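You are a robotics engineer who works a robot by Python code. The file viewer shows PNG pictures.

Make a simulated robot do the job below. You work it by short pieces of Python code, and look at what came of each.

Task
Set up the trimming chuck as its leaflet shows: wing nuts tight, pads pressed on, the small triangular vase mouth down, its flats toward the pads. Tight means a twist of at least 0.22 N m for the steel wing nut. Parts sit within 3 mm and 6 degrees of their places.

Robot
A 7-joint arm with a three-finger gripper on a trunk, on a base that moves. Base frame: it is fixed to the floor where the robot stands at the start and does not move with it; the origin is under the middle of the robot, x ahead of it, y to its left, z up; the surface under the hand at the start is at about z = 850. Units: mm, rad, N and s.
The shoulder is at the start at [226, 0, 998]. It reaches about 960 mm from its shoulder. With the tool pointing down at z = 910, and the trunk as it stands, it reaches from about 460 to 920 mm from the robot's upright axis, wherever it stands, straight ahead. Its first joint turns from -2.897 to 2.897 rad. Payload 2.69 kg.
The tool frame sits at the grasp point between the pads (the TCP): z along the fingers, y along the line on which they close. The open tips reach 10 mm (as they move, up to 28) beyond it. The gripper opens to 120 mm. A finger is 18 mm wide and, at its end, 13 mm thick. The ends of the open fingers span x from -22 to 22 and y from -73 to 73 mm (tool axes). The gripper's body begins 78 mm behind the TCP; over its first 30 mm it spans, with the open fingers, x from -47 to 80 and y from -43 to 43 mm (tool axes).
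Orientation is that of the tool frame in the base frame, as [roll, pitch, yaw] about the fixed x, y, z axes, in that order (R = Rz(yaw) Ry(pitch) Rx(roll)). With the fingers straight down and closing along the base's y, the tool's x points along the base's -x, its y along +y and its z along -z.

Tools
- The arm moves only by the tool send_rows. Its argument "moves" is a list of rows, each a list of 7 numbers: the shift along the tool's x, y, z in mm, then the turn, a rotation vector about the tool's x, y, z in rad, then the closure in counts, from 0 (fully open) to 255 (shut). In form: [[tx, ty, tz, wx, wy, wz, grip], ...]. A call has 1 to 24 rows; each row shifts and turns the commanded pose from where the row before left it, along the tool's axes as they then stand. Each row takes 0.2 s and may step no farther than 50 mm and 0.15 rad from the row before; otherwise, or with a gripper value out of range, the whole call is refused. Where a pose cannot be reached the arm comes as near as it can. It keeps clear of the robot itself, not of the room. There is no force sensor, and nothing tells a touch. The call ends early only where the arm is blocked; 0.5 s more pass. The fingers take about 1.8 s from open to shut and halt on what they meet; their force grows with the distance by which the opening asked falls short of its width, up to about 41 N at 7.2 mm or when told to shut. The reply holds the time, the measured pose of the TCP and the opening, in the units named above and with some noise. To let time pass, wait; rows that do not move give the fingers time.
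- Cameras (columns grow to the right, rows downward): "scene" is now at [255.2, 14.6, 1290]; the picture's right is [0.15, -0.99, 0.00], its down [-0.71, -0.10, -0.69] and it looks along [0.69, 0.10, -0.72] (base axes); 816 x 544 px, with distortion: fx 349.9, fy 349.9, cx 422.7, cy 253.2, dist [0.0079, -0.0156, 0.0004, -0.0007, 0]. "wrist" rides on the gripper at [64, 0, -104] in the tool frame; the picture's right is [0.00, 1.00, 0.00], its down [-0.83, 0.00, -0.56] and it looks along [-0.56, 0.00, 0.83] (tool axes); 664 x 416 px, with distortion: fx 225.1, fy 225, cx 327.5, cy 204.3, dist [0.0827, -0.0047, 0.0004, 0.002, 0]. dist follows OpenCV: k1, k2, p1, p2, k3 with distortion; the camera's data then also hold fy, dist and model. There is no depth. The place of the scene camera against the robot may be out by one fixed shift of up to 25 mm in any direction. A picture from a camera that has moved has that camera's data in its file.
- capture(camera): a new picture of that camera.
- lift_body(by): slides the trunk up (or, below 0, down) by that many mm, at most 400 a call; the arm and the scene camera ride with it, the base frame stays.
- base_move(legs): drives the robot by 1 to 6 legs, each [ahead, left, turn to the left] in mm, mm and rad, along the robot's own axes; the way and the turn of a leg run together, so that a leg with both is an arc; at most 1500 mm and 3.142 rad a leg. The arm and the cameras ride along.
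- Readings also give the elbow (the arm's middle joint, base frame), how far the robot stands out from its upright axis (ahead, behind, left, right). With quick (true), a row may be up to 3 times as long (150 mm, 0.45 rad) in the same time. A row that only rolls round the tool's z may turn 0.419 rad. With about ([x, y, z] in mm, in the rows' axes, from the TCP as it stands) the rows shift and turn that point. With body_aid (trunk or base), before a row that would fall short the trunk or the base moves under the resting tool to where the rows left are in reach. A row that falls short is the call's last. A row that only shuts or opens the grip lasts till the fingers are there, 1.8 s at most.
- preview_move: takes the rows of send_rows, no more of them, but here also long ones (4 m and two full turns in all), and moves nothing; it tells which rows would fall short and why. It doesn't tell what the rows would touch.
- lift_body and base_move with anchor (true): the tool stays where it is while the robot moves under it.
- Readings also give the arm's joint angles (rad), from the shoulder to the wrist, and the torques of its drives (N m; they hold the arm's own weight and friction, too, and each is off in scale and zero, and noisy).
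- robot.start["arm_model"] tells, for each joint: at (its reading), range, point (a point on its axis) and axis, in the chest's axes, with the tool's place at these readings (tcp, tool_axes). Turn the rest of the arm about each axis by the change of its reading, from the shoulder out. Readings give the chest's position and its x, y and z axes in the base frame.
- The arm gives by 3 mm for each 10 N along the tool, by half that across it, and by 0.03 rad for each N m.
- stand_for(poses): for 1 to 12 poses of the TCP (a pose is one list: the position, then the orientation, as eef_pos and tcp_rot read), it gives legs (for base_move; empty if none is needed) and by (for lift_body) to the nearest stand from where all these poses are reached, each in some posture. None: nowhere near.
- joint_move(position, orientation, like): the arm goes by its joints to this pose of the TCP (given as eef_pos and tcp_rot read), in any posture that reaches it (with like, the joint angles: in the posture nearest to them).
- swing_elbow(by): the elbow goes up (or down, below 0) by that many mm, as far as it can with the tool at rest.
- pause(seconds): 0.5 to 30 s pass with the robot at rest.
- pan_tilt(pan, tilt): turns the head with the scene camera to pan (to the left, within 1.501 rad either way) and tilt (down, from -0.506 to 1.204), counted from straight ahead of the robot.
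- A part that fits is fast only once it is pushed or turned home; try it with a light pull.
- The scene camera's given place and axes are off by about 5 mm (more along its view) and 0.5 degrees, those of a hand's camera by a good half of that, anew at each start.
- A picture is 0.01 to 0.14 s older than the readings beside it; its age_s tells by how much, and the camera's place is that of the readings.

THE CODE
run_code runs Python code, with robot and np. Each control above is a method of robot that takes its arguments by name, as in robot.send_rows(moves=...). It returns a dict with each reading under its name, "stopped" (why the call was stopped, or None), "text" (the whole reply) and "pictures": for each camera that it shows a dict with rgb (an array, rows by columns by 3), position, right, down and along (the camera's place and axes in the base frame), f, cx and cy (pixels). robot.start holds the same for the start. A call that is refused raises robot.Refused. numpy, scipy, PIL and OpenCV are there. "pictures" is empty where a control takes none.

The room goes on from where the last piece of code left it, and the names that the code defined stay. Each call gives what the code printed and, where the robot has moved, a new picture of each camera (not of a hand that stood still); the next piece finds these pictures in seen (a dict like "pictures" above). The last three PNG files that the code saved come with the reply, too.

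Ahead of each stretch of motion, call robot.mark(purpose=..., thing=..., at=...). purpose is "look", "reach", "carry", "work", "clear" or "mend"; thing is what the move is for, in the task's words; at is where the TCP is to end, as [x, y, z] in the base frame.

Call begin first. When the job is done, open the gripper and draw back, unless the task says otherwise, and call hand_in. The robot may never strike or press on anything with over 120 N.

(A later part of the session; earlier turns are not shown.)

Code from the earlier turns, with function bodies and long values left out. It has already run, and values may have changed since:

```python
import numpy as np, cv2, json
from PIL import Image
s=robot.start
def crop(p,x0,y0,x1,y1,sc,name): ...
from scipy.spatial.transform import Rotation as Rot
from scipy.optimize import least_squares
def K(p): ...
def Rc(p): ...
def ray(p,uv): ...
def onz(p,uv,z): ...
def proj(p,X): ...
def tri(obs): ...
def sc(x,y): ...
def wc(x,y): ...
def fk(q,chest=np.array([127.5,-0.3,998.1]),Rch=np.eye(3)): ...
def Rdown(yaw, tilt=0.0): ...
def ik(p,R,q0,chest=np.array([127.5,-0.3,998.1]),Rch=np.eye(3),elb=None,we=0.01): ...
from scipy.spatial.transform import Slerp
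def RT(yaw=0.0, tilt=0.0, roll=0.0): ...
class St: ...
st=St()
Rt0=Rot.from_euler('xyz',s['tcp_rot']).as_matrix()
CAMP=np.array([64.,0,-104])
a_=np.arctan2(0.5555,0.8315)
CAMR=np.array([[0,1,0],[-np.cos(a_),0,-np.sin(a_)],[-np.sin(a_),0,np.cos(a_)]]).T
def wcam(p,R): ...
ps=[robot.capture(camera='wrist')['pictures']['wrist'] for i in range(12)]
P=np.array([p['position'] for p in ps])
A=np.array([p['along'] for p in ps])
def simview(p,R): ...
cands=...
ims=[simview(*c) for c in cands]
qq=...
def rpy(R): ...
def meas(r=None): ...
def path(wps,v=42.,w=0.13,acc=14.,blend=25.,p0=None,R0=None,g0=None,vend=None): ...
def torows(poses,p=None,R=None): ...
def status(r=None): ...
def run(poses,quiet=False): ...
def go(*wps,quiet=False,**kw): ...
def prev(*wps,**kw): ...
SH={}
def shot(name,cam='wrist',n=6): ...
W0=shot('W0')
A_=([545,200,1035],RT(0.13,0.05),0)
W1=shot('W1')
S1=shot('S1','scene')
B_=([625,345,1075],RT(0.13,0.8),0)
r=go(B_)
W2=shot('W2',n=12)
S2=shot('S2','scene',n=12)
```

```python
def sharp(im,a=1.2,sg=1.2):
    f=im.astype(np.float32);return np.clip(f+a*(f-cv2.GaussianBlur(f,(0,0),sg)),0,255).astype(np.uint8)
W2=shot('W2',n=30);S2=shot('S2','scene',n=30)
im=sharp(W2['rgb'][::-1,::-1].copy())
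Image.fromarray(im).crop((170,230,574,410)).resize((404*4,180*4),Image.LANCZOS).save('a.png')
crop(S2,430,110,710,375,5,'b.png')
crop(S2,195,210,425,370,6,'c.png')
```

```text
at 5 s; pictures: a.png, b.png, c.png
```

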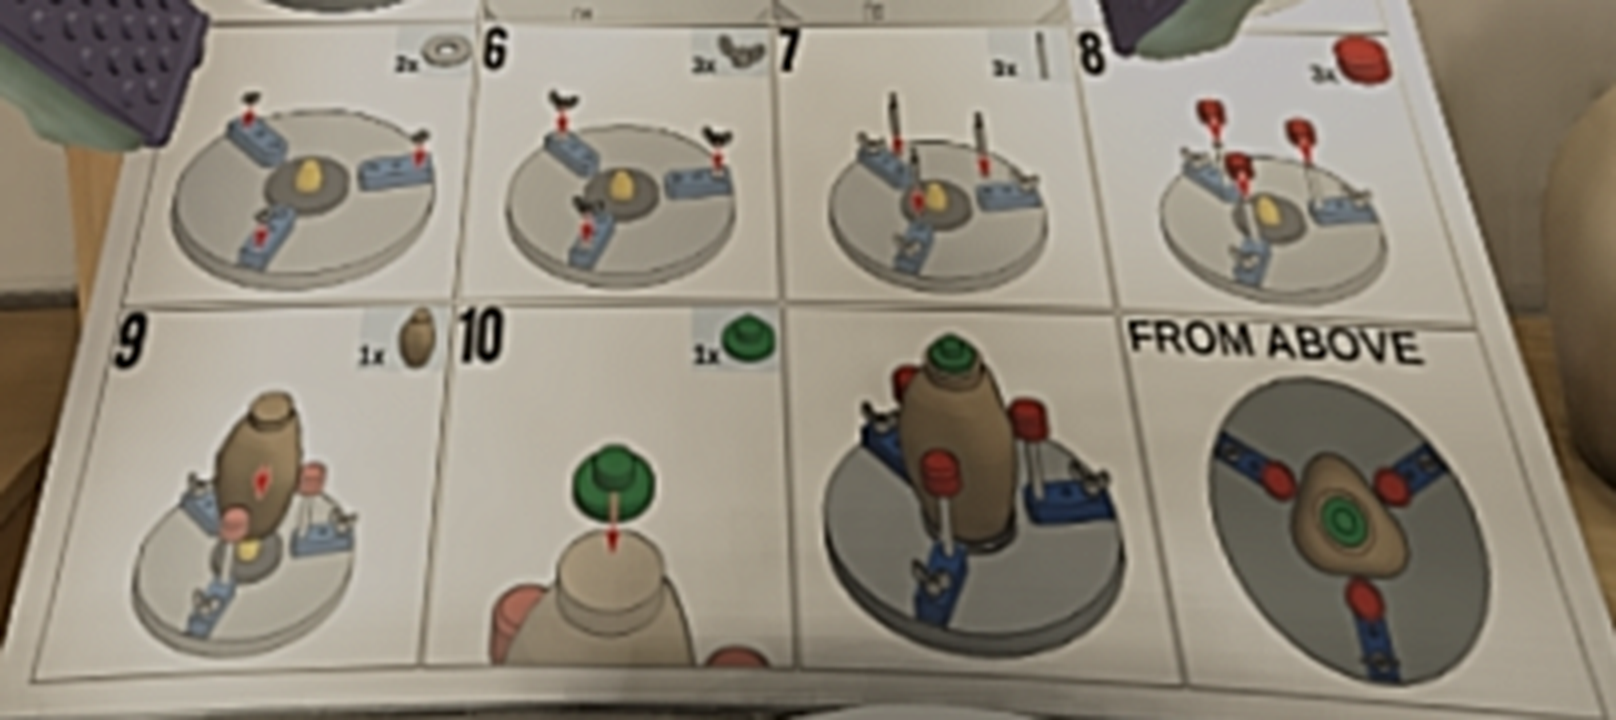

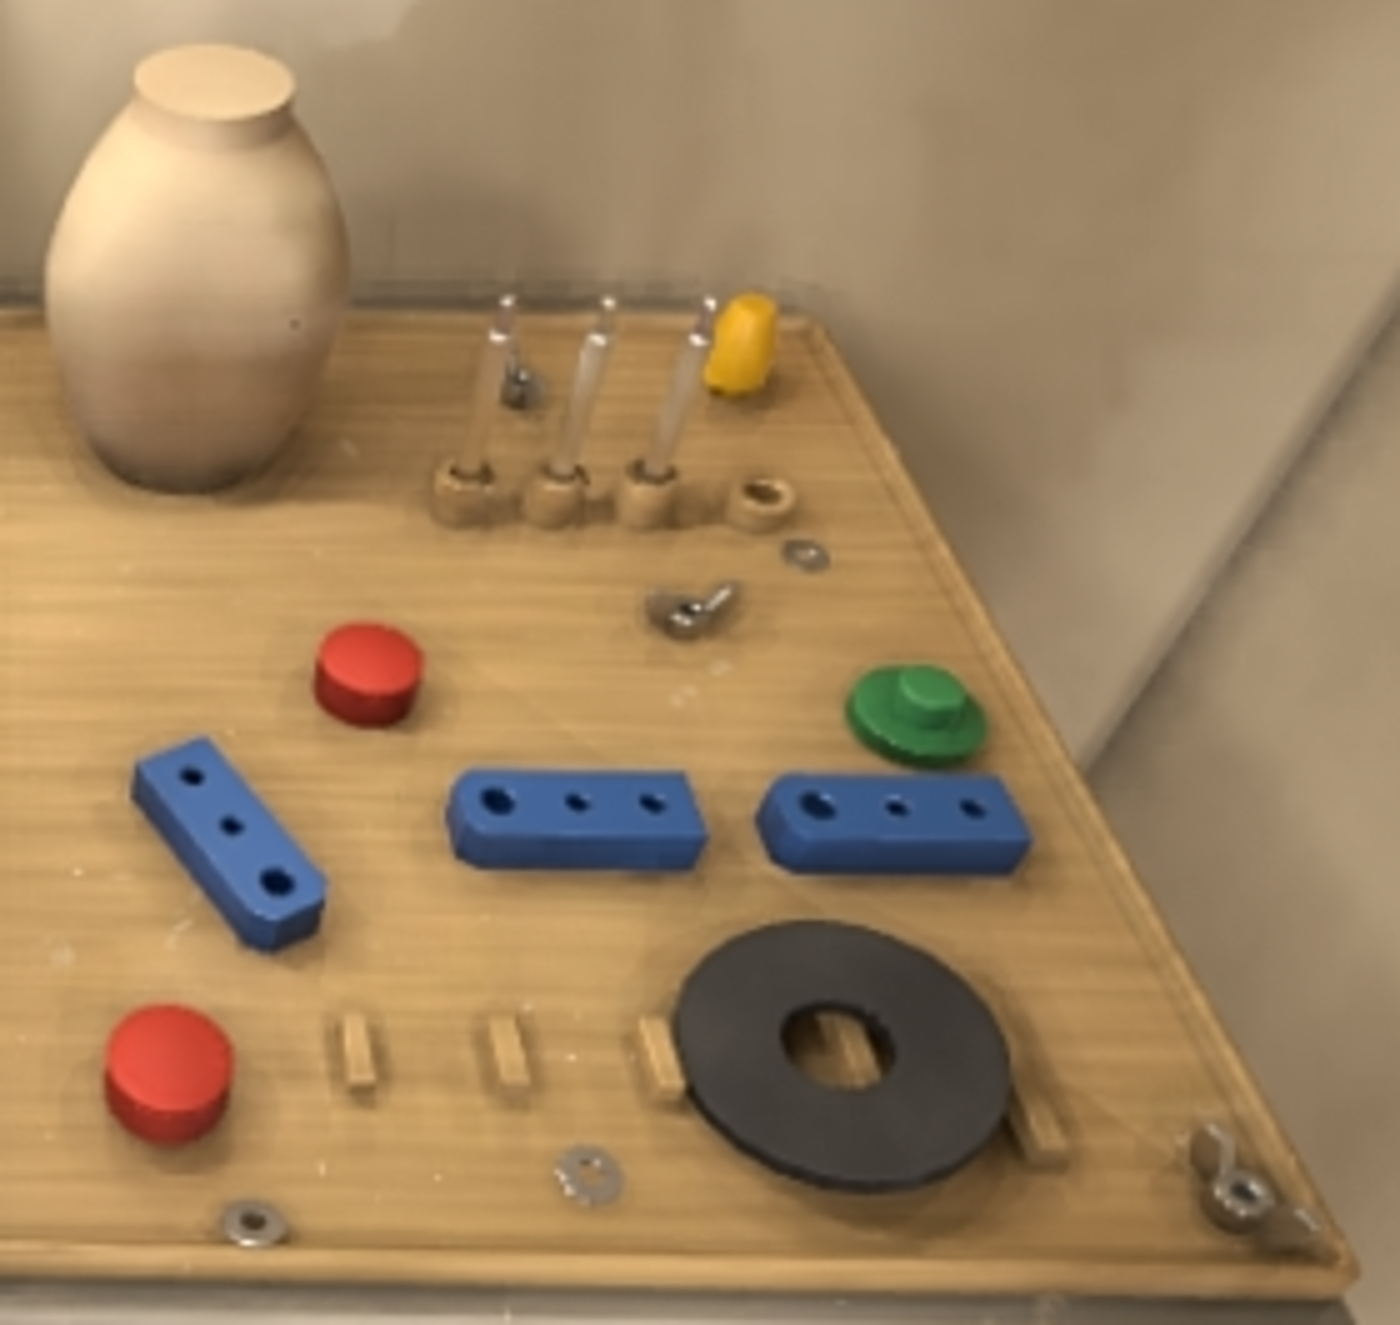

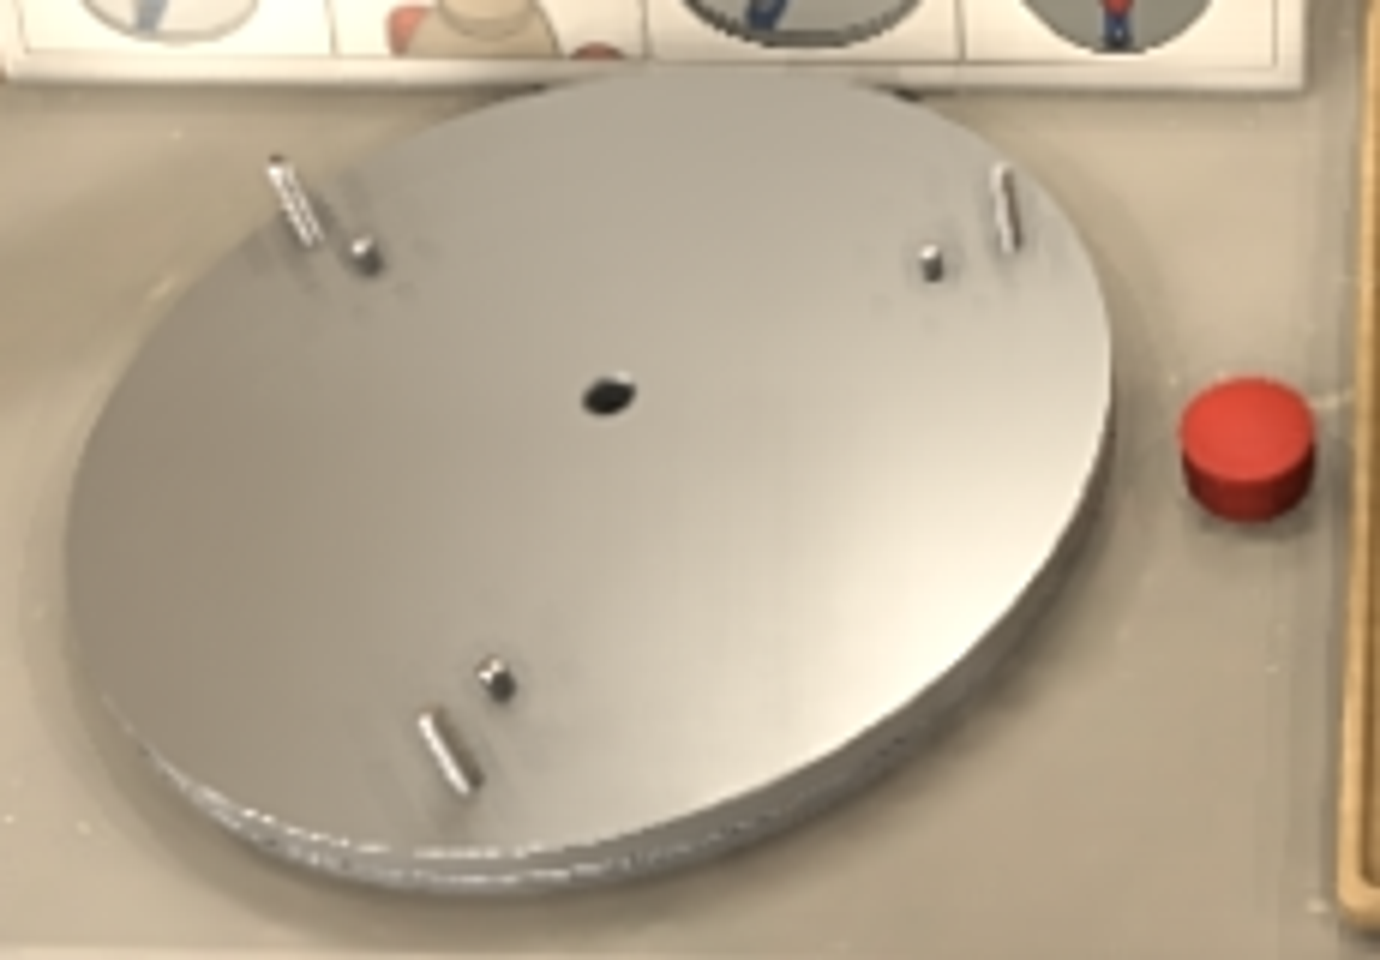

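```python
for n in ['W0','W1','W2']:
    d=SH[n];C=Rc(d)
    print(n,'mount from reading',(d['position']-d['tcp'])@d['R'],Rot.from_matrix(CAMR.T@d['R'].T@C).as_rotvec())
    print('   from command',(d['position']-d['cp'])@d['cR'],Rot.from_matrix(CAMR.T@d['cR'].T@C).as_rotvec())
    t,Rt,_,_=fk(d['read']['joint angles'],np.array(d['read']['chest position']))
    print('   from fk',(d['position']-t)@Rt,Rot.from_matrix(CAMR.T@Rt.T@C).as_rotvec())
for n in ['S0','S1','S2']: print(SH[n]['position'],SH[n]['along'],SH[n]['right'])
print(seen['wrist']['position'],W2['position'],W2['along'],seen['wrist']['along'])
crop(W1,260,0,530,240,5,'a.png');crop(W1,0,0,270,330,4,'b.png')
```

```text
W0 mount from reading [  64.396    0.803 -103.263] [ 0.001  0.001 -0.004]
   from command [  64.396    0.803 -103.263] [ 0.001  0.001 -0.004]
   from fk [  65.008    1.664 -102.352] [ 0.001  0.004 -0.004]
W1 mount from reading [  61.894   -0.474 -104.923] [ 0.003  0.003 -0.006]
   from command [  61.884    0.192 -104.724] [ 0.006 -0.002 -0.002]
   from fk [  64.027    0.984 -104.1  ] [ 0.001  0.002 -0.004]
W2 mount from reading [  64.161    2.095 -102.877] [ 0.001 -0.    -0.006]
   from command [  63.697   -0.831 -103.478] [-0.002  0.003 -0.003]
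   from fk [  65.143    1.212 -103.998] [-0.003  0.003 -0.003]
[ 255.2   14.6 1290. ] [ 0.686  0.101 -0.72 ] [ 0.145 -0.989  0.   ]
[ 255.3   14.6 1290.3] [ 0.686  0.101 -0.72 ] [ 0.145 -0.989  0.   ]
[ 255.2   14.5 1289.8] [ 0.686  0.101 -0.72 ] [ 0.145 -0.989 -0.   ]
[ 507.5  328.8 1101.4] [ 507.5  328.8 1101.4] [ 0.975  0.131 -0.179] [ 0.975  0.131 -0.179]
at 5 s; pictures: a.png, b.png
```

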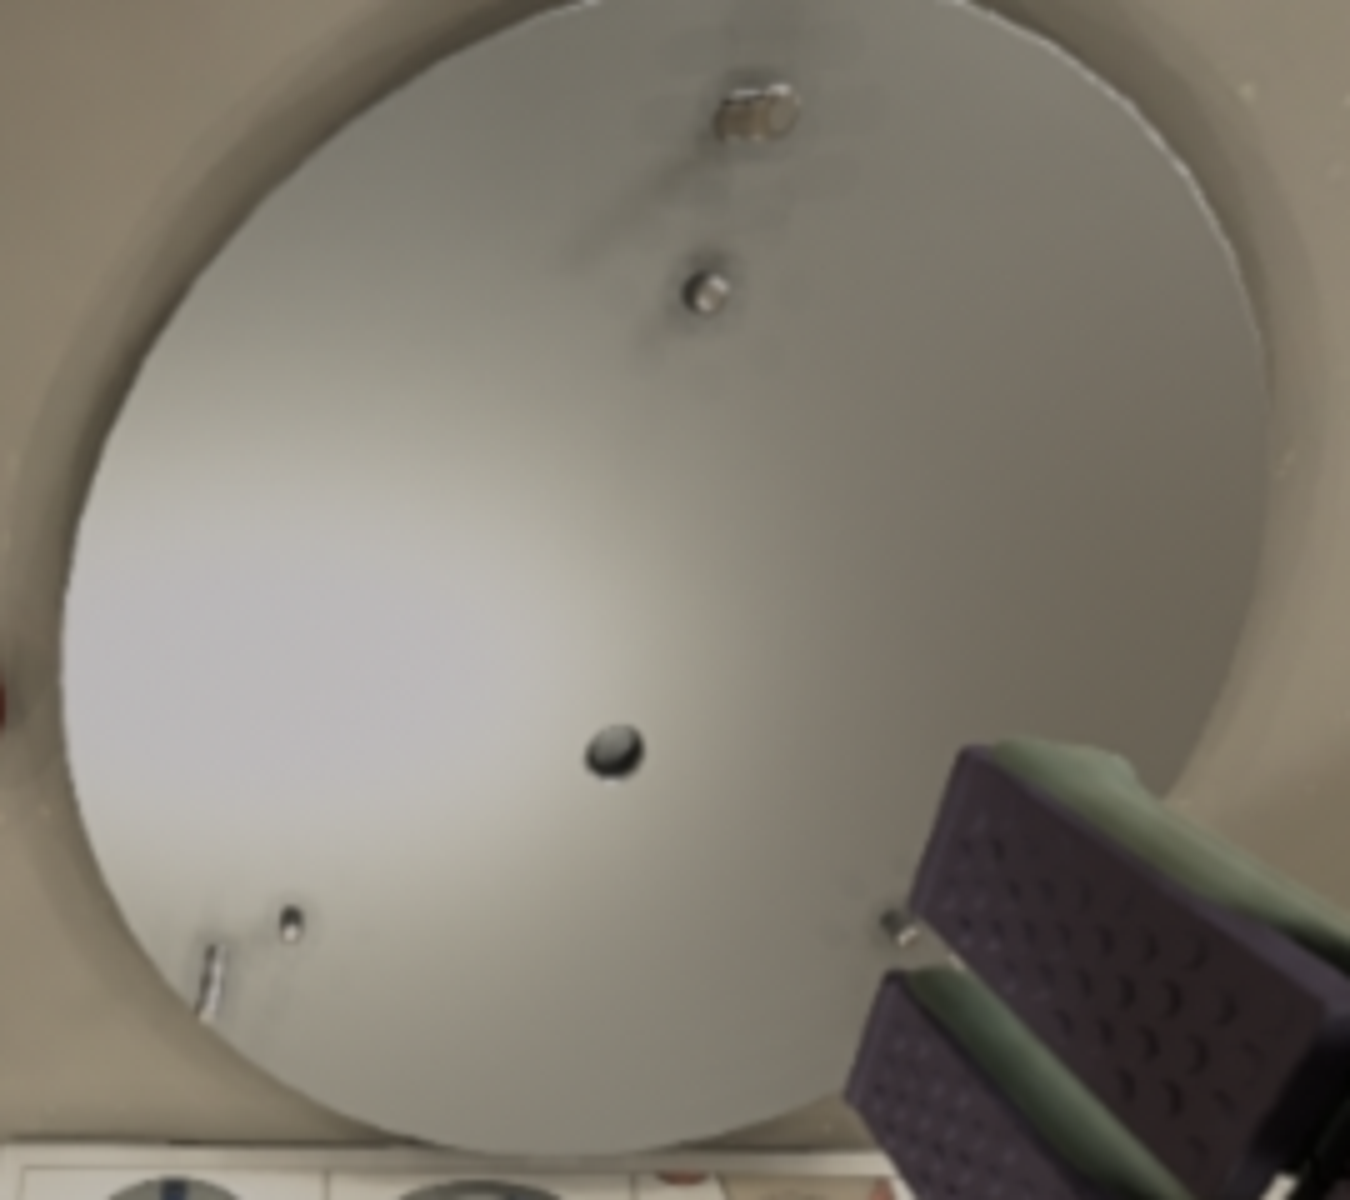

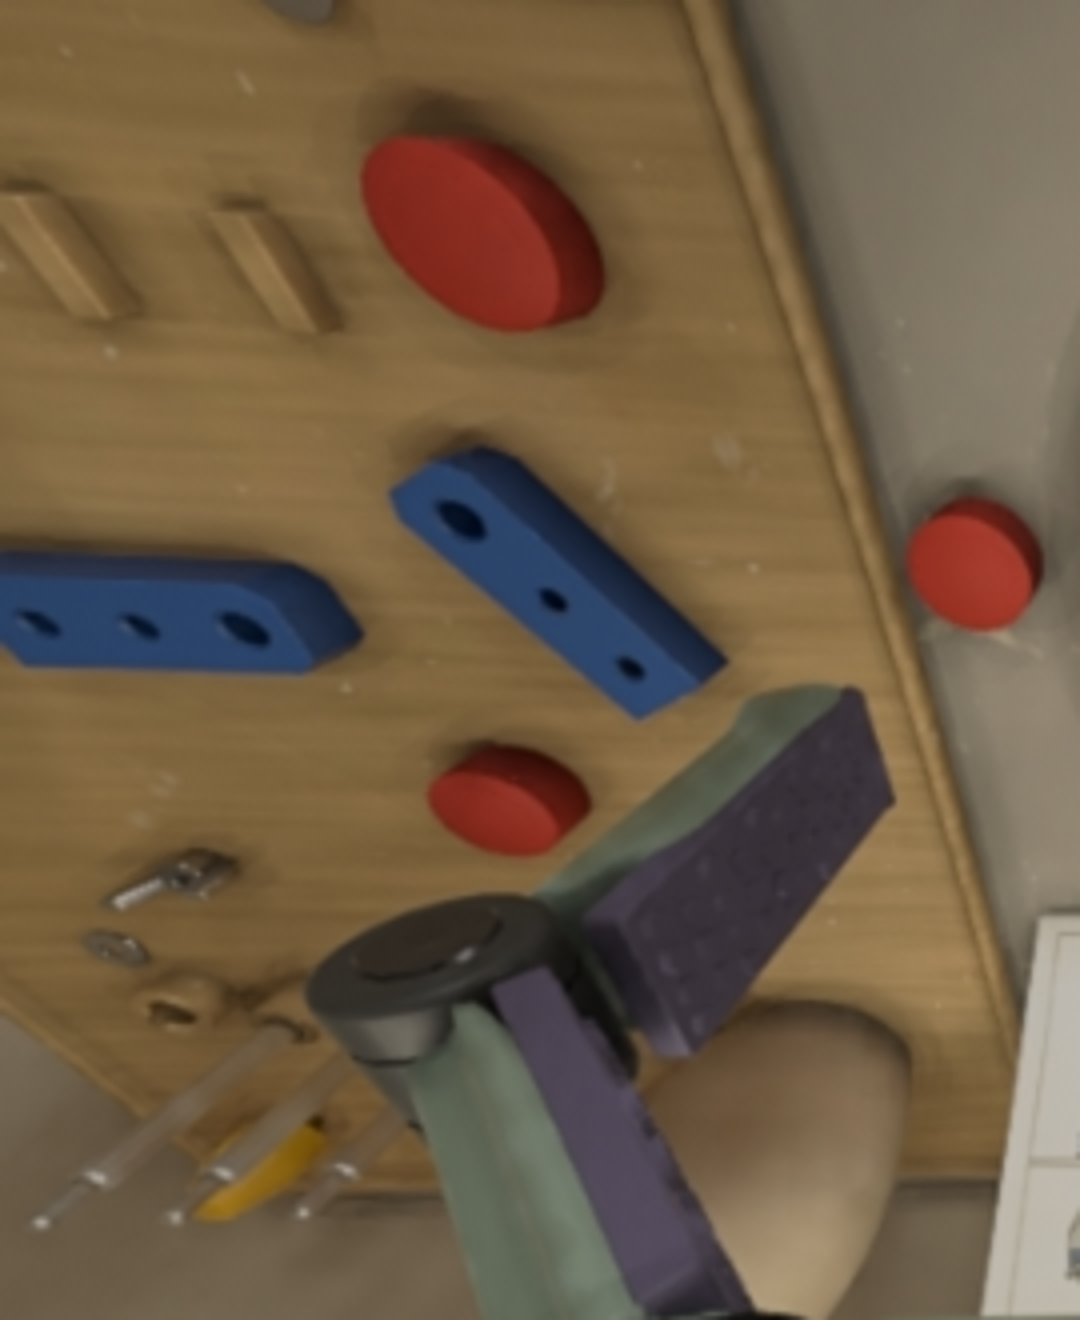

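```python
from scipy.ndimage import map_coordinates,gaussian_filter
from PIL import ImageDraw
def fimg(v):
    if '_f' not in v: v['_f']=np.stack([gaussian_filter(v['rgb'][...,c].astype(np.float32),0.4) for c in range(3)],-1)
    return v['_f']
def samp(v,uv,order=1):
    f=fimg(v);sh=uv.shape[:-1];uv=uv.reshape(-1,2)
    return np.stack([map_coordinates(f[...,c],[uv[:,1],uv[:,0]],order=order,mode='nearest') for c in range(3)],-1).reshape(*sh,3)
def edges(v,uv,nrm,rng=2.5,wt=None,sig=None):
    """subpixel edge along nrm; wt: colour direction of the change along nrm (None: any)"""
    ts=np.arange(-rng-1,rng+1.01,0.125)
    pr=samp(v,uv[:,None,:]+ts[None,:,None]*nrm[:,None,:])
    g=pr[:,8:]-pr[:,:-8];t=ts[4:-4]
    g=gaussian_filter(g,(0,2,0))
    m=np.linalg.norm(g,axis=2) if wt is None else np.maximum(g@(np.array(wt,float)/np.linalg.norm(wt)),0)
    mm=m*np.exp(-0.5*(t/(sig or rng*1.2))**2)
    i=mm.argmax(1);off=np.zeros(len(uv));st_=np.zeros(len(uv))
    for k in range(len(uv)):
        j=i[k]
        while j+1<len(t) and m[k,j+1]>m[k,j]: j+=1
        while j>0 and m[k,j-1]>m[k,j]: j-=1
        if j==0 or j==len(t)-1: continue
        a,b=j,j
        while a>0 and m[k,a-1]>0.7*m[k,j] and m[k,a-1]<=m[k,a]: a-=1
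        while b<len(t)-1 and m[k,b+1]>0.7*m[k,j] and m[k,b+1]<=m[k,b]: b+=1
        w=m[k,a:b+1]-0.7*m[k,j]+1e-6;off[k]=(t[a:b+1]*w).sum()/w.sum();st_[k]=m[k,j]
    return uv+off[:,None]*nrm,st_
def circle(c,r,n=40,a0=0,a1=2*np.pi,R=None):
    a=np.linspace(a0,a1,n,endpoint=abs(a1-a0-2*np.pi)>1e-6);P=np.c_[r*np.cos(a),r*np.sin(a),0*a]
    return np.asarray(c,float)+(P if R is None else P@R.T)
def seg(a,b,n=12): return np.linspace(np.asarray(a,float),np.asarray(b,float),n)
def normals(uv):
    t=np.gradient(uv,axis=0);t/=np.linalg.norm(t,axis=1,keepdims=True)+1e-9
    return np.c_[t[:,1],-t[:,0]]
def efit(model,x0,views,rngs=(3,2,1.5),prior=None,minst=4,ret=False):
    """model(x,view)-> list of (pts3d, wt or None); views may be callables of x"""
    x=np.array(x0,float);x0=x.copy()
    V=lambda v,x:v(x) if callable(v) else v
    for rng in rngs:
        data=[]
        for v in views:
            vv=V(v,x);dd=[]
            for P,wt in model(x,vv):
                uv=proj(vv,P);n=normals(uv);e,s_=edges(vv,uv,n,rng,wt)
                w=np.sqrt(np.clip(s_/max(np.percentile(s_,70),1e-3),0,1))*(s_>minst)
                H,W_=vv['rgb'].shape[:2];w=w*((uv[:,0]>2)&(uv[:,0]<W_-3)&(uv[:,1]>2)&(uv[:,1]<H-3))
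                dd.append((e,n,w))
            data.append(dd)
        def res(x):
            o=[]
            for v,dd in zip(views,data):
                vv=V(v,x)
                for (P,wt),(e,n,w) in zip(model(x,vv),dd): o.append(((proj(vv,P)-e)*n).sum(1)*w)
            if prior is not None: o.append((x-x0)/np.array(prior,float)*0.3)
            return np.concatenate(o)
        o=least_squares(res,x,loss='soft_l1',f_scale=0.25,x_scale='jac',diff_step=None);x=o.x
    rms=np.sqrt(np.mean(o.fun[o.fun!=0]**2))
    return (x,rms,data) if ret else (x,rms)
def circ(v,uv,z,r,wt=None,fixr=False,rngs=(2.5,1.5,1.2),a=(0,2*np.pi)):
    c=onz(v,uv,z)
    x,rms=efit(lambda x,vv:[(circle([x[0],x[1],z],x[2],40,*a),wt)],[c[0],c[1],r],[v],rngs,prior=[5,5,0.01 if fixr else 3])
    return proj(v,[x[0],x[1],z]),x,rms
def view(v,box=None,sc=5,curves=(),pts=(),name=None,grid=10,ctr=None,half=40,gain=1.,flip=False):
    if ctr is not None:
        c=proj(v,ctr) if len(ctr)==3 else np.array(ctr);h=(half,half) if np.isscalar(half) else half
        box=(int(c[0]-h[0]),int(c[1]-h[1]),int(c[0]-h[0])+2*h[0],int(c[1]-h[1])+2*h[1])
    x0,y0,x1,y1=box
    im=Image.fromarray(np.clip(v['rgb']*float(gain),0,255).astype(np.uint8)).crop(box).resize((int((x1-x0)*sc),int((y1-y0)*sc)),Image.BICUBIC);d=ImageDraw.Draw(im)
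    T=lambda uv:(np.asarray(uv)-[x0,y0]+0.5)*sc-0.5
    cols=[(0,255,255),(255,0,255),(0,255,0),(255,255,0),(255,128,0)]
    for i,c in enumerate(curves):
        col=cols[0]
        if isinstance(c,tuple): c,ci=c;col=cols[ci if isinstance(ci,int) else 0]
        uv=T(proj(v,c))
        for p in uv:
            if np.all(np.abs(p)<1e4): d.rectangle([p[0]-0.5,p[1]-0.5,p[0]+0.5,p[1]+0.5],fill=col)
    for p in pts:
        p=T(proj(v,p) if len(p)==3 else p);d.line([p[0]-4,p[1],p[0]+4,p[1]],fill=(255,0,255));d.line([p[0],p[1]-4,p[0],p[1]+4],fill=(255,0,255))
    if grid:
        for x in range(-(-x0//grid)*grid,x1,grid): X=T((x,0))[0];d.line([X,0,X,6],fill='white');d.text((X+2,5),str(x),fill='white')
        for y in range(-(-y0//grid)*grid,y1,grid): Y=T((0,y))[1];d.line([0,Y,6,Y],fill='white');d.text((8,Y-5),str(y),fill='white')
    if name: im.save(name)
    return im
def sheet(ims,name,cols=3):
    w=max(i.width for i in ims);h=max(i.height for i in ims);rows=-(-len(ims)//cols)
    o=Image.new('RGB',(w*min(cols,len(ims)),h*rows))
    for k,i in enumerate(ims): o.paste(i,((k%cols)*w,(k//cols)*h))
    o.save(name)
def cp(x0,y0,sc): return lambda x,y:(x0+(x+.5)/sc-.5,y0+(y+.5)/sc-.5)
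a=cp(430,110,5);b=cp(160,70,4);c=cp(0,0,4);d_=cp(260,0,5);e=cp(195,210,6)
raw={ # name:(z,r,{view:uv})
'A1':(875,5,dict(S2=a(277,882),W0=b(899,487),W1=c(461,520))),'A2':(875,3.3,dict(S2=a(231,825),W0=b(927,533),W1=c(553,600))),'A3':(875,3.3,dict(S2=a(191,776),W0=b(954,573),W1=c(629,668))),
'B1':(875,5,dict(S2=a(497,801),W0=b(713,578),W1=c(243,629))),'B2':(875,3.3,dict(S2=a(577,801),W0=b(652,583),W1=c(139,626))),'B3':(875,3.3,dict(S2=a(652,803),W0=b(595,588),W1=c(38,624))),
'C1':(875,5,dict(S2=a(817,805),W0=b(471,599))),'C2':(875,3.3,dict(S2=a(897,807),W0=b(411,605))),'C3':(875,3.3,dict(S2=a(972,808),W0=b(354,611))),
'w1':(860,9,dict(S2=a(254,1222),W0=b(951,177))),'w2':(860,9,dict(S2=a(589,1175),W0=b(665,268))),'w3':(860,9,dict(S2=a(805,555),W0=b(454,804),W1=c(115,947))),
'ring':(872,42,dict(S2=a(842,1052),W0=b(468,390))),
'hole':(872,6,dict(S2=e(609,395),W1=d_(615,751),W0=(609.5,179.5))),
'p1':(878,16,dict(S2=a(169,1058),W0=b(1015,313),W1=c(460,238))),'p2':(878,16,dict(S2=a(370,660),W0=b(797,688),W1=c(492,815))),'p3':(870,16,dict(S2=e(1247,430),W1=c(970,572))),
}
OBS={};ims=[]
for n,(z,r,o) in raw.items():
    for vn,uv in o.items():
        u,x,rms=circ(SH[vn],uv,z,r);OBS.setdefault(n,{})[vn]=u
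        print(n,vn,u.round(2),(u-uv).round(1),x[2].round(2),round(rms,2))
        h=int(max(10,r*1.6));ims.append(view(SH[vn],ctr=u,half=h,sc=90/h,curves=[circle([x[0],x[1],z],x[2])],grid=0))
sheet(ims,'a.png',8)
```

```text
A1 S2 [484.91 286.01] [-0.1  0. ] 4.89 0.12
A1 W0 [384.29 191.63] [-0.1  0.3] 4.96 0.09
A1 W1 [115.08 129.59] [ 0.2 -0. ] 5.08 0.18
A2 S2 [475.75 274.78] [-0.   0.2] 3.1 0.1
A2 W0 [391.65 202.83] [ 0.3 -0. ] 3.11 0.06
A2 W1 [137.87 149.6 ] [-0. -0.] 3.17 0.11
A3 S2 [467.9 264.9] [0.1 0.1] 3.28 0.09
A3 W0 [398.3  212.89] [0.2 0. ] 3.3 0.09
A3 W1 [157.3  166.63] [0.4 0. ] 3.37 0.11
B1 S2 [529.   269.85] [-0.   0.1] 4.95 0.16
B1 W0 [337.92 214.21] [0.  0.1] 4.89 0.04
B1 W1 [ 60.97 156.86] [ 0.6 -0. ] 4.94 0.13
B2 S2 [544.8  270.16] [-0.2  0.4] 3.11 0.12
B2 W0 [322.52 215.43] [-0.1  0.1] 3.08 0.1
B2 W1 [ 35.31 156.24] [0.9 0.1] 3.22 0.21
B3 S2 [559.86 270.37] [-0.1  0.2] 3.34 0.16
B3 W0 [308.43 216.71] [0.1 0.1] 3.13 0.11
B3 W1 [  9.95 155.29] [ 0.8 -0.3] 3.42 0.22
C1 S2 [592.94 270.89] [-0.1  0.3] 4.98 0.23
C1 W0 [277.41 219.48] [0.  0.1] 4.43 0.08
C2 S2 [608.96 271.28] [-0.   0.3] 2.79 0.09
C2 W0 [262.61 221.18] [0.2 0.3] 2.82 0.08
C3 S2 [623.97 271.37] [-0.   0.2] 3.31 0.1
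C3 W0 [248.28 222.6 ] [0.2 0.2] 3.14 0.09
w1 S2 [480.45 354.23] [0.  0.2] 7.9 0.48
w1 W0 [397.37 114.08] [-0.   0.2] 8.23 0.33
w2 S2 [547.58 344.48] [ 0.2 -0.1] 9.08 0.23
w2 W0 [325.89 136.83] [0.  0.2] 8.54 0.15
w3 S2 [590.71 220.72] [0.1 0.1] 8.93 0.34
w3 W0 [272.86 271.01] [-0.3  0.4] 10.13 0.41
w3 W1 [ 28.5  236.66] [0.1 0.3] 9.88 0.31
ring S2 [595.8  320.36] [-2.2  0.4] 42.72 0.54
ring W0 [278.53 167.41] [1.9 0.3] 43.41 0.54
hole S2 [295.98 275.78] [-0.1  0.4] 5.96 0.18
hole W1 [382.45 149.87] [-0.2  0.1] 6.87 0.1
hole W0 [608.34 178.71] [-1.2 -0.8] 5.82 0.12
p1 S2 [463.61 320.81] [ 0.2 -0.4] 17.42 0.24
p1 W0 [413.73 148.32] [0.4 0.4] 17.73 0.16
p1 W1 [115.58  59.78] [1.  0.7] 17.94 0.23
p2 S2 [503.84 241.01] [ 0.2 -0.6] 17.37 0.21
p2 W0 [358.61 241.87] [-0.3  0.2] 17.72 0.23
p2 W1 [123.09 203.61] [0.5 0.2] 17.84 0.21
p3 S2 [402.36 280.93] [-0.1 -0.3] 17.3 0.2
p3 W1 [242.08 143.47] [-0.   0.8] 17.84 0.15
at 5 s; pictures: a.png
```

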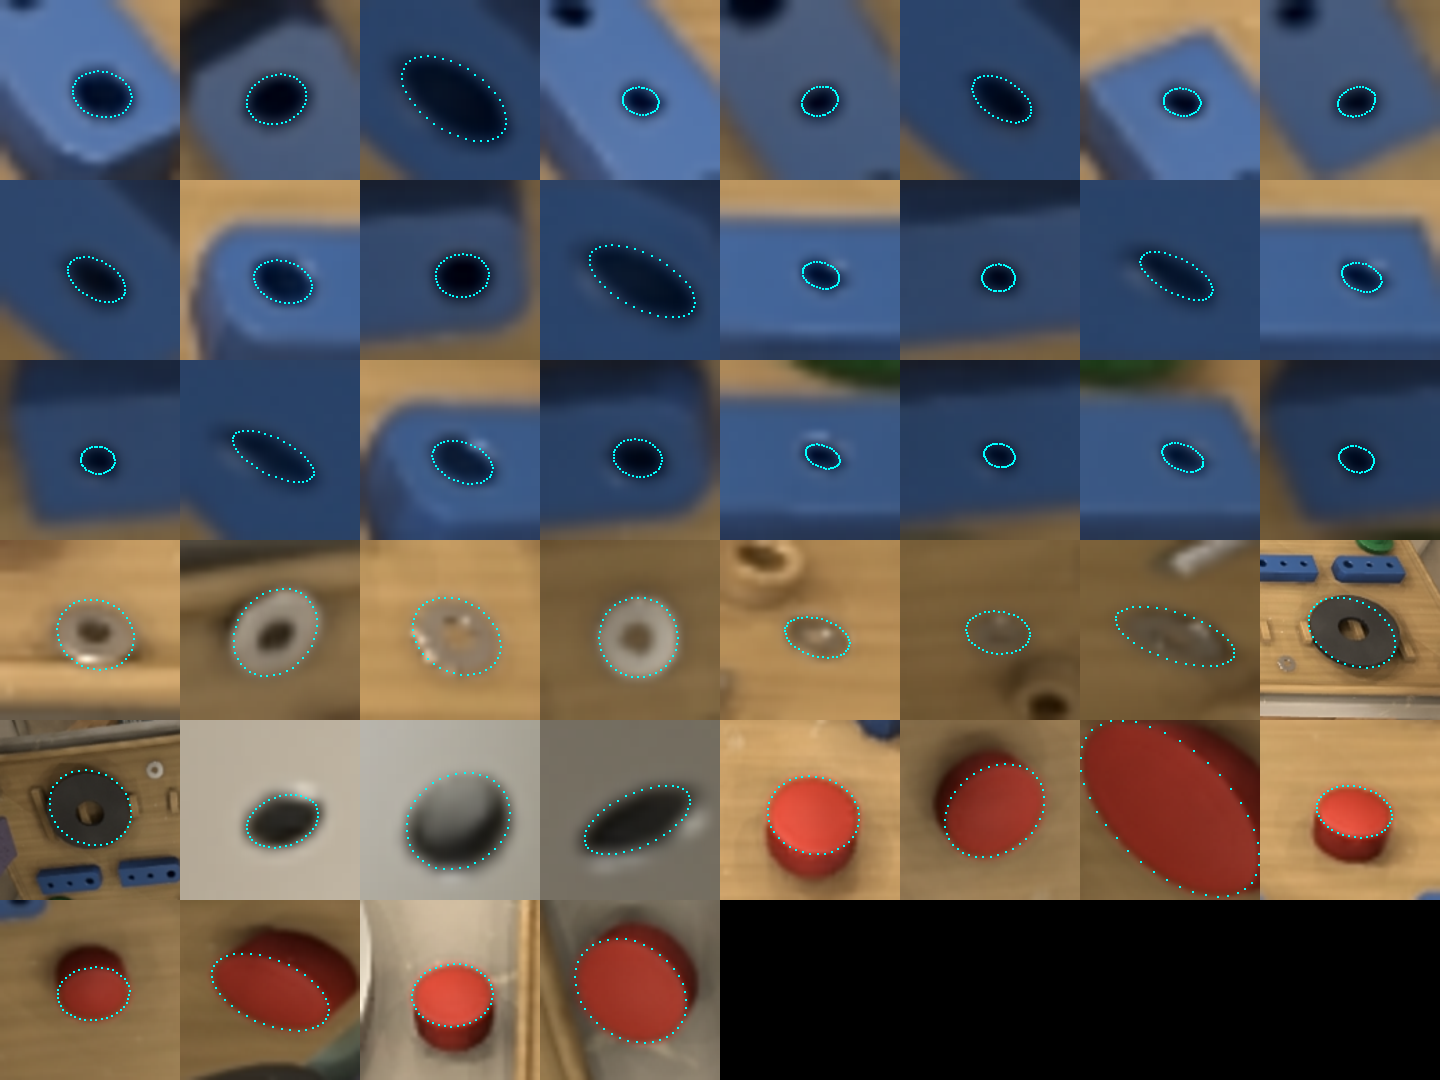

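```python
def blob(v,uv,sign=1,r=3,sg=1.0):
    g=fimg(v).mean(2) if sign<0 else fimg(v)[...,2]
    x,y=int(round(uv[0])),int(round(uv[1]));R=r+8
    if x-R<0 or y-R<0 or x+R>=g.shape[1] or y+R>=g.shape[0]: return None,0
    p=g[y-R:y+R+1,x-R:x+R+1];d=sign*(gaussian_filter(p,sg*0.7)-gaussian_filter(p,sg*2.5))
    q=d[R-r:R+r+1,R-r:R+r+1];j,i=np.unravel_index(q.argmax(),q.shape);j+=R-r;i+=R-r
    w=np.maximum(d[j-2:j+3,i-2:i+3]-0.4*d[j,i],0);yy,xx=np.mgrid[-2:3,-2:3]
    if w.sum()<=0: return None,0
    return np.array([x-R+i+(w*xx).sum()/w.sum(),y-R+j+(w*yy).sum()/w.sum()]),d[j,i]
f=lambda X,Y:(663-(90+(X+.5)/3-.5),415-(90+(Y+.5)/3-.5))
g=cp(160,40,5)
man={'s1':dict(S2=a(572,1057),W0=b(666,372)),'s2':dict(S2=a(322,1168),W0=b(880,243),W1=c(246,82)),'s3':dict(S2=a(78,871),W0=b(1042,488),W1=c(754,568)),'s4':dict(S2=a(719,668),W0=b(553,684),W1=c(162,783)),'s5':dict(S2=a(684,697),W0=b(525,707),W1=c(140,820))}
for n,o in man.items():
    for vn,uv in o.items():
        u,s_=blob(SH[vn],uv,r=2);print(n,vn,u,np.round(u-uv,1),round(s_,1))
        if n in('s1','s2','s3') and s_>1.5: OBS.setdefault(n,{})[vn]=u
def xjunc(v,uv,r=4):
    gr=(255-fimg(v).mean(2)).astype(np.float32)
    def line(o,d):
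        n=np.array([d[1],-d[0]]);P=[]
        for t in list(range(-9,-2))+list(range(3,10)):
            ts=np.arange(-3.5,3.51,0.25);q=o+d*t+ts[:,None]*n;pr=map_coordinates(gr,[q[:,1],q[:,0]],order=3)
            pr=pr-np.median(pr);k=pr.argmax();w=np.maximum(pr-0.4*pr[k],0)*(np.abs(ts-ts[k])<1.6)
            if pr[k]>3: P.append((t,(ts*w).sum()/w.sum()))
        P=np.array(P);o_=least_squares(lambda x:x[0]+x[1]*P[:,0]-P[:,1],[0,0],loss='cauchy',f_scale=0.2).x
        return o+n*o_[0],d+n*o_[1]
    (p1,d1),(p2,d2)=line(np.array(uv),np.array([1.,0])),line(np.array(uv),np.array([0,1.]))
    t=np.linalg.solve(np.c_[d1,-d2],p2-p1);return p1+d1*t[0]
lf={'L1':dict(S2=g(694,666),W2=f(826,646),W1=(324.5,291)),'L2':dict(S2=g(967,669),W2=f(1078,652),W1=(324.5,291)),'L3':dict(S2=g(425,665),W2=f(580,647)),'L4':dict(S2=g(953,418),W2=f(1045,441)),'L5':dict(S2=g(675,416),W2=f(820,440))}
lf['L1']['W1']=(394.5,292)
ims=[]
for n,o in lf.items():
    for vn,uv in o.items():
        u=xjunc(SH[vn],uv);OBS.setdefault(n,{})[vn]=u;ims.append(view(SH[vn],ctr=u,half=12,sc=8,pts=[u],grid=0))
sheet(ims,'a.png',6)
GRP={n:'blk' for n in OBS if n[0] in 'ABC'};GRP.update(p1='pad',p2='pad',s1='tray',s2='tray',s3='tray')
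SIG={n:0.25 for n in OBS};SIG.update(w1=0.6,w3=0.6,w2=0.3,hole=0.5,ring=100,L1=.4,L2=.4,L3=.4,L4=.4,L5=.4)
CAL=dict(sc=np.zeros(6),wr=np.zeros(6),pv={});PT={}
def corr(v,x):
    d=dict(v);C=Rc(v);d['position']=v['position']+C@x[:3];C=C@Rot.from_rotvec(x[3:]).as_matrix();d.update(right=C[:,0],down=C[:,1],along=C[:,2]);return d
def cam(n,own=True):
    v=SH[n];fimg(v)
    v=corr(v,CAL['sc'] if n[0]=='S' else CAL['wr'])
    return corr(v,CAL['pv'][n]) if own and n in CAL['pv'] else v
def fproj(pos,C,v,X):
    c=(X-pos)@C;x=c[...,0]/c[...,2];y=c[...,1]/c[...,2];k1,k2,p1,p2,k3=v['dist'];r2=x*x+y*y;f=1+k1*r2+k2*r2*r2+k3*r2**3
    return np.stack([v['f']*(x*f+2*p1*x*y+p2*(r2+2*x*x))+v['cx'],v['fy']*(y*f+p1*(r2+2*y*y)+2*p2*x*y)+v['cy']],-1)
def BA(sp=0.4,sr=0.001,verbose=True):
    names=[n for n in OBS if len(OBS[n])>1 or n in GRP];vs=sorted({v for n in names for v in OBS[n]});gs=sorted(set(GRP.values()))
    for n in names:
        if n not in PT: PT[n]=tri([(cam(v),u) for v,u in OBS[n].items()])[0]
    x0=np.r_[CAL['sc'],CAL['wr'],np.concatenate([CAL['pv'].get(v,np.zeros(6)) for v in vs]),np.concatenate([PT[n] for n in names])]
    C0={v:Rc(SH[v]) for v in vs};ix={v:[i for i,n in enumerate(names) if v in OBS[n]] for v in vs}
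    U={v:np.array([OBS[names[i]][v] for i in ix[v]]) for v in vs};Sg={v:np.array([SIG.get((names[i],v),SIG.get(names[i],0.3)) for i in ix[v]]) for v in vs}
    gi={g:[i for i,n in enumerate(names) if GRP.get(n)==g] for g in gs}
    def parts(x):
        P=x[12+6*len(vs):].reshape(-1,3);o={}
        for k,v in enumerate(vs):
            m=x[:6] if v[0]=='S' else x[6:12];pv=x[12+6*k:18+6*k]
            pos=SH[v]['position']+C0[v]@m[:3];C=C0[v]@Rot.from_rotvec(m[3:]).as_matrix();pos=pos+C@pv[:3];C=C@Rot.from_rotvec(pv[3:]).as_matrix()
            o[v]=fproj(pos,C,SH[v],P[ix[v]])-U[v]
        return o,P
    def res(x):
        o,P=parts(x);r=[(o[v]/Sg[v][:,None]).ravel() for v in vs];r=[np.sign(t)*np.sqrt(8*(np.sqrt(1+t*t/4)-1)) for t in r]
        r+=[x[:3]/15,x[3:6]/0.009,x[6:9]/3,x[9:12]/0.006]
        for k,v in enumerate(vs): r.append(x[12+6*k:18+6*k]/(np.r_[[sp]*3,[sr]*3] if v[0]=='W' else np.r_[[0.1]*3,[0.0002]*3]))
        for g in gs:
            if len(gi[g])>1: z=P[gi[g],2];r.append((z-z.mean())/0.1)
        return np.concatenate(r)
    o=least_squares(res,x0,x_scale='jac');x=o.x
    CAL['sc']=x[:6];CAL['wr']=x[6:12]
    for k,v in enumerate(vs): CAL['pv'][v]=x[12+6*k:18+6*k]
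    rr,P=parts(x)
    for n,p in zip(names,P): PT[n]=p
    sd=np.sqrt(np.diag(np.linalg.pinv(o.jac.T@o.jac)))
    print('cost',2*o.cost,'dof',len(o.fun)-len(x));print('scene',CAL['sc'],sd[:6]);print('wrist',CAL['wr'][:3],CAL['wr'][3:]*1000,sd[6:9],sd[9:12]*1000)
    for v in vs: print(v,len(ix[v]),CAL['pv'][v][:3],CAL['pv'][v][3:]*1000,'rms',np.sqrt((rr[v]**2).mean()).round(2),[(names[i],rr[v][k].round(1).tolist()) for k,i in enumerate(ix[v]) if np.abs(rr[v][k]).max()>3*Sg[v][k]])
    if verbose:
        for i,n in enumerate(names): print(n,PT[n].round(2),sd[12+6*len(vs)+3*i:][:3].round(2))
del OBS['ring']
BA()
```

```text
s1 S2 [543.824 320.963] [-0.2 -0. ] 18.0
s1 W0 [326.364 162.812] [0.2 0.2] 9.1
s2 S2 [493.855 343.203] [-0.1  0. ] 14.3
s2 W0 [379.696 130.517] [0.1 0.1] 7.3
s2 W1 [61.009 20.531] [-0.1  0.4] 11.2
s3 S2 [445.    283.702] [-0.2 -0.1] 10.9
s3 W0 [420.129 191.508] [ 0.  -0.1] 6.1
s3 W1 [187.873 141.629] [-0.3  0. ] 11.2
s4 S2 [573.699 243.039] [ 0.3 -0.2] 13.7
s4 W0 [298.17  240.408] [ 0.3 -0.2] 7.8
s4 W1 [ 41.777 194.188] [ 1.7 -1.2] 7.5
s5 S2 [565.381 249.1  ] [-1.   0.1] 9.7
s5 W0 [290.116 247.261] [-0.8  0.9] 8.2
s5 W1 [ 34.445 204.458] [-0.2 -0.2] 8.9
cost 21.101323612348608 dof 66
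scene [-4.884 -2.677 -7.954  0.006 -0.     0.008] [2.994 3.055 1.323 0.004 0.003 0.002]
wrist [0.471 1.653 3.621] [-2.388  1.125  2.525] [2.869 2.474 1.156] [2.593 1.899 2.12 ]
S2 24 [-0. -0. -0.] [ 0.003 -0.     0.004] rms 0.15 []
W0 18 [ 0.026  0.158 -0.08 ] [-0.529  0.293 -0.07 ] rms 0.09 []
W1 15 [-0.083 -0.231  0.156] [ 0.628 -0.445  0.325] rms 0.09 []
W2 5 [ 0.065  0.102 -0.011] [-0.166  0.183 -0.185] rms 0.16 []
A1 [600.22 -26.09 875.99] [2.39 3.08 1.84]
A2 [620.85 -11.61 876.  ] [2.42 3.09 1.84]
A3 [640.63   2.2  875.98] [2.45 3.11 1.84]
B1 [643.11 -95.58 875.99] [2.47 3.17 1.84]
B2 [ 646.14 -120.62  875.97] [2.48 3.2  1.84]
B3 [ 648.76 -144.32  875.99] [2.49 3.22 1.84]
C1 [ 654.45 -196.2   875.99] [2.54 3.27 1.84]
C2 [ 657.5  -221.25  875.99] [2.56 3.3  1.84]
C3 [ 660.49 -245.08  875.98] [2.58 3.33 1.84]
w1 [491.54 -23.32 863.37] [2.45 3.04 2.88]
w2 [ 521.15 -115.58  859.71] [2.45 3.07 2.51]
w3 [ 802.39 -225.76  858.99] [3.1  3.68 2.26]
hole [583.26 272.56 872.33] [2.54 3.09 2.19]
p1 [532.29   2.76 876.6 ] [2.3  3.   1.82]
p2 [704.52 -56.86 876.58] [2.6  3.23 1.83]
p3 [598.85 103.15 868.66] [2.41 3.04 2.03]
s1 [ 560.16 -114.66  858.89] [2.39 3.1  1.84]
s2 [513.36 -41.83 858.89] [2.31 3.01 1.84]
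s3 [610.35  35.67 858.9 ] [2.44 3.07 1.84]
L1 [767.38 328.19 940.21] [3.01 3.03 2.59]
L2 [781.95 226.39 936.45] [2.31 3.13 2.81]
L3 [765.73 428.27 929.7 ] [4.98 3.46 3.23]
L4 [ 829.39  231.05 1012.53] [2.52 3.2  2.63]
L5 [ 820.13  330.24 1012.1 ] [3.22 3.12 2.53]
at 5 s; pictures: a.png
```

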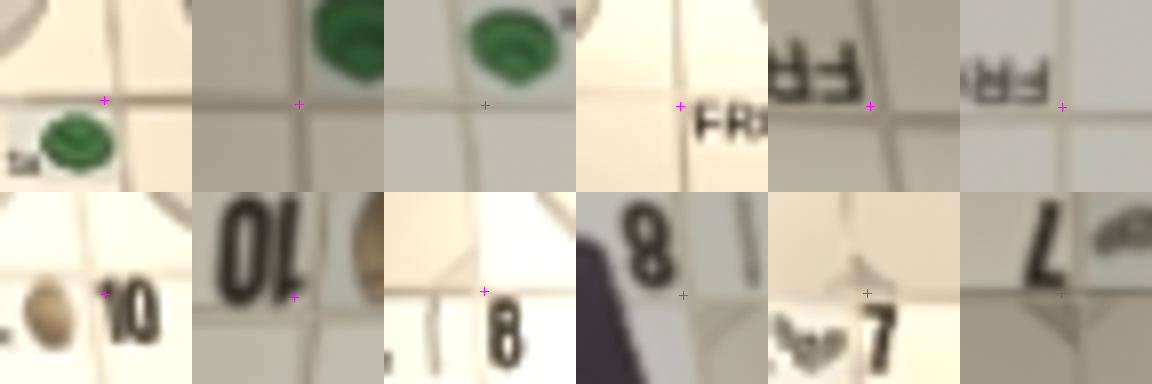

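```python
fix={('L1','S2'):(1.9,.1),('L1','W2'):(0,.4),('L1','W1'):(-2.25,1.5),('L2','S2'):(.1,1.),('L2','W2'):(1.9,1.6),('L2','W1'):(.1,1.25),('L3','S2'):(-1.6,-2.6),('L3','W2'):(2.75,2.6),('L4','S2'):(-.75,.25),('L4','W2'):(.75,1.25),('L5','S2'):(-1,0),('L5','W2'):(2.1,-.25)}
ims=[]
for (n,vn),dd in fix.items():
    OBS[n][vn]=OBS[n][vn]+np.array(dd);u=OBS[n][vn];ims.append(view(SH[vn],ctr=u,half=12,sc=8,pts=[u],grid=0))
sheet(ims,'a.png',6)
BA()
def tcam(v,own=False):
    """camera in the tool frame"""
    d=dict(v);fimg(v);d['_f']=v['_f'];d.update(position=CAMP.copy(),right=CAMR[:,0],down=CAMR[:,1],along=CAMR[:,2]);return corr(d,CAL['wr'])
def padrect(xa,xb,y,z1,z0): return np.vstack([seg((xa,y,z0),(xa,y,z1),20),seg((xa,y,z1),(xb,y,z1),10),seg((xb,y,z1),(xb,y,z0),20)])
cv=[padrect(-9,9,-60,10,-25),padrect(4,22,60,10,-25),padrect(-22,-4,60,10,-25)]
t=tcam(W2)
sheet([view(t,(130,160,240,280),7,cv),view(t,(420,140,530,290),7,cv)],'b.png')
```

```text
cost 40.47236773638598 dof 66
scene [-4.655 -0.233 -7.974  0.009  0.001  0.008] [2.994 3.084 1.341 0.004 0.003 0.002]
wrist [0.124 0.87  3.957] [-2.298 -0.049  2.686] [2.87  2.499 1.182] [2.59  1.903 2.123]
S2 24 [-0. -0. -0.] [0.004 0.    0.004] rms 0.29 [('L2', [0.2, -1.8])]
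W0 18 [ 0.022  0.177 -0.202] [-0.623  0.354 -0.087] rms 0.09 []
W1 15 [-0.011 -0.268  0.268] [ 0.774 -0.226 -0.119] rms 0.21 []
W2 5 [-0.009  0.106  0.005] [-0.215 -0.129  0.28 ] rms 0.23 []
A1 [599.8  -26.79 875.26] [2.41 3.08 1.86]
A2 [620.45 -12.31 875.28] [2.44 3.1  1.86]
A3 [640.26   1.49 875.25] [2.48 3.11 1.86]
B1 [642.71 -96.36 875.27] [2.49 3.17 1.87]
B2 [ 645.74 -121.43  875.25] [2.5  3.2  1.87]
B3 [ 648.35 -145.15  875.27] [2.51 3.22 1.87]
C1 [ 654.04 -197.05  875.26] [2.56 3.27 1.87]
C2 [ 657.08 -222.12  875.26] [2.58 3.3  1.87]
C3 [ 660.07 -245.97  875.26] [2.59 3.33 1.87]
w1 [491.14 -23.93 862.37] [2.47 3.04 2.89]
w2 [ 520.78 -116.28  858.6 ] [2.47 3.07 2.52]
w3 [ 802.17 -226.79  858.34] [3.12 3.68 2.28]
hole [583.05 271.97 871.3 ] [2.57 3.1  2.22]
p1 [531.85   2.1  875.82] [2.32 3.   1.85]
p2 [704.24 -57.68 875.81] [2.62 3.23 1.85]
p3 [598.47 102.5  867.91] [2.43 3.04 2.05]
s1 [ 559.69 -115.36  858.13] [2.41 3.1  1.86]
s2 [512.89 -42.51 858.13] [2.33 3.01 1.86]
s3 [609.97  34.97 858.15] [2.46 3.07 1.86]
L1 [774.12 327.39 935.98] [3.09 3.03 2.63]
L2 [785.38 226.53 934.98] [2.36 3.13 2.83]
L3 [769.41 432.36 930.57] [5.22 3.54 3.28]
L4 [ 828.18  231.52 1013.19] [2.55 3.2  2.64]
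L5 [ 821.54  332.39 1010.66] [3.33 3.12 2.55]
at 5 s; pictures: a.png, b.png
```

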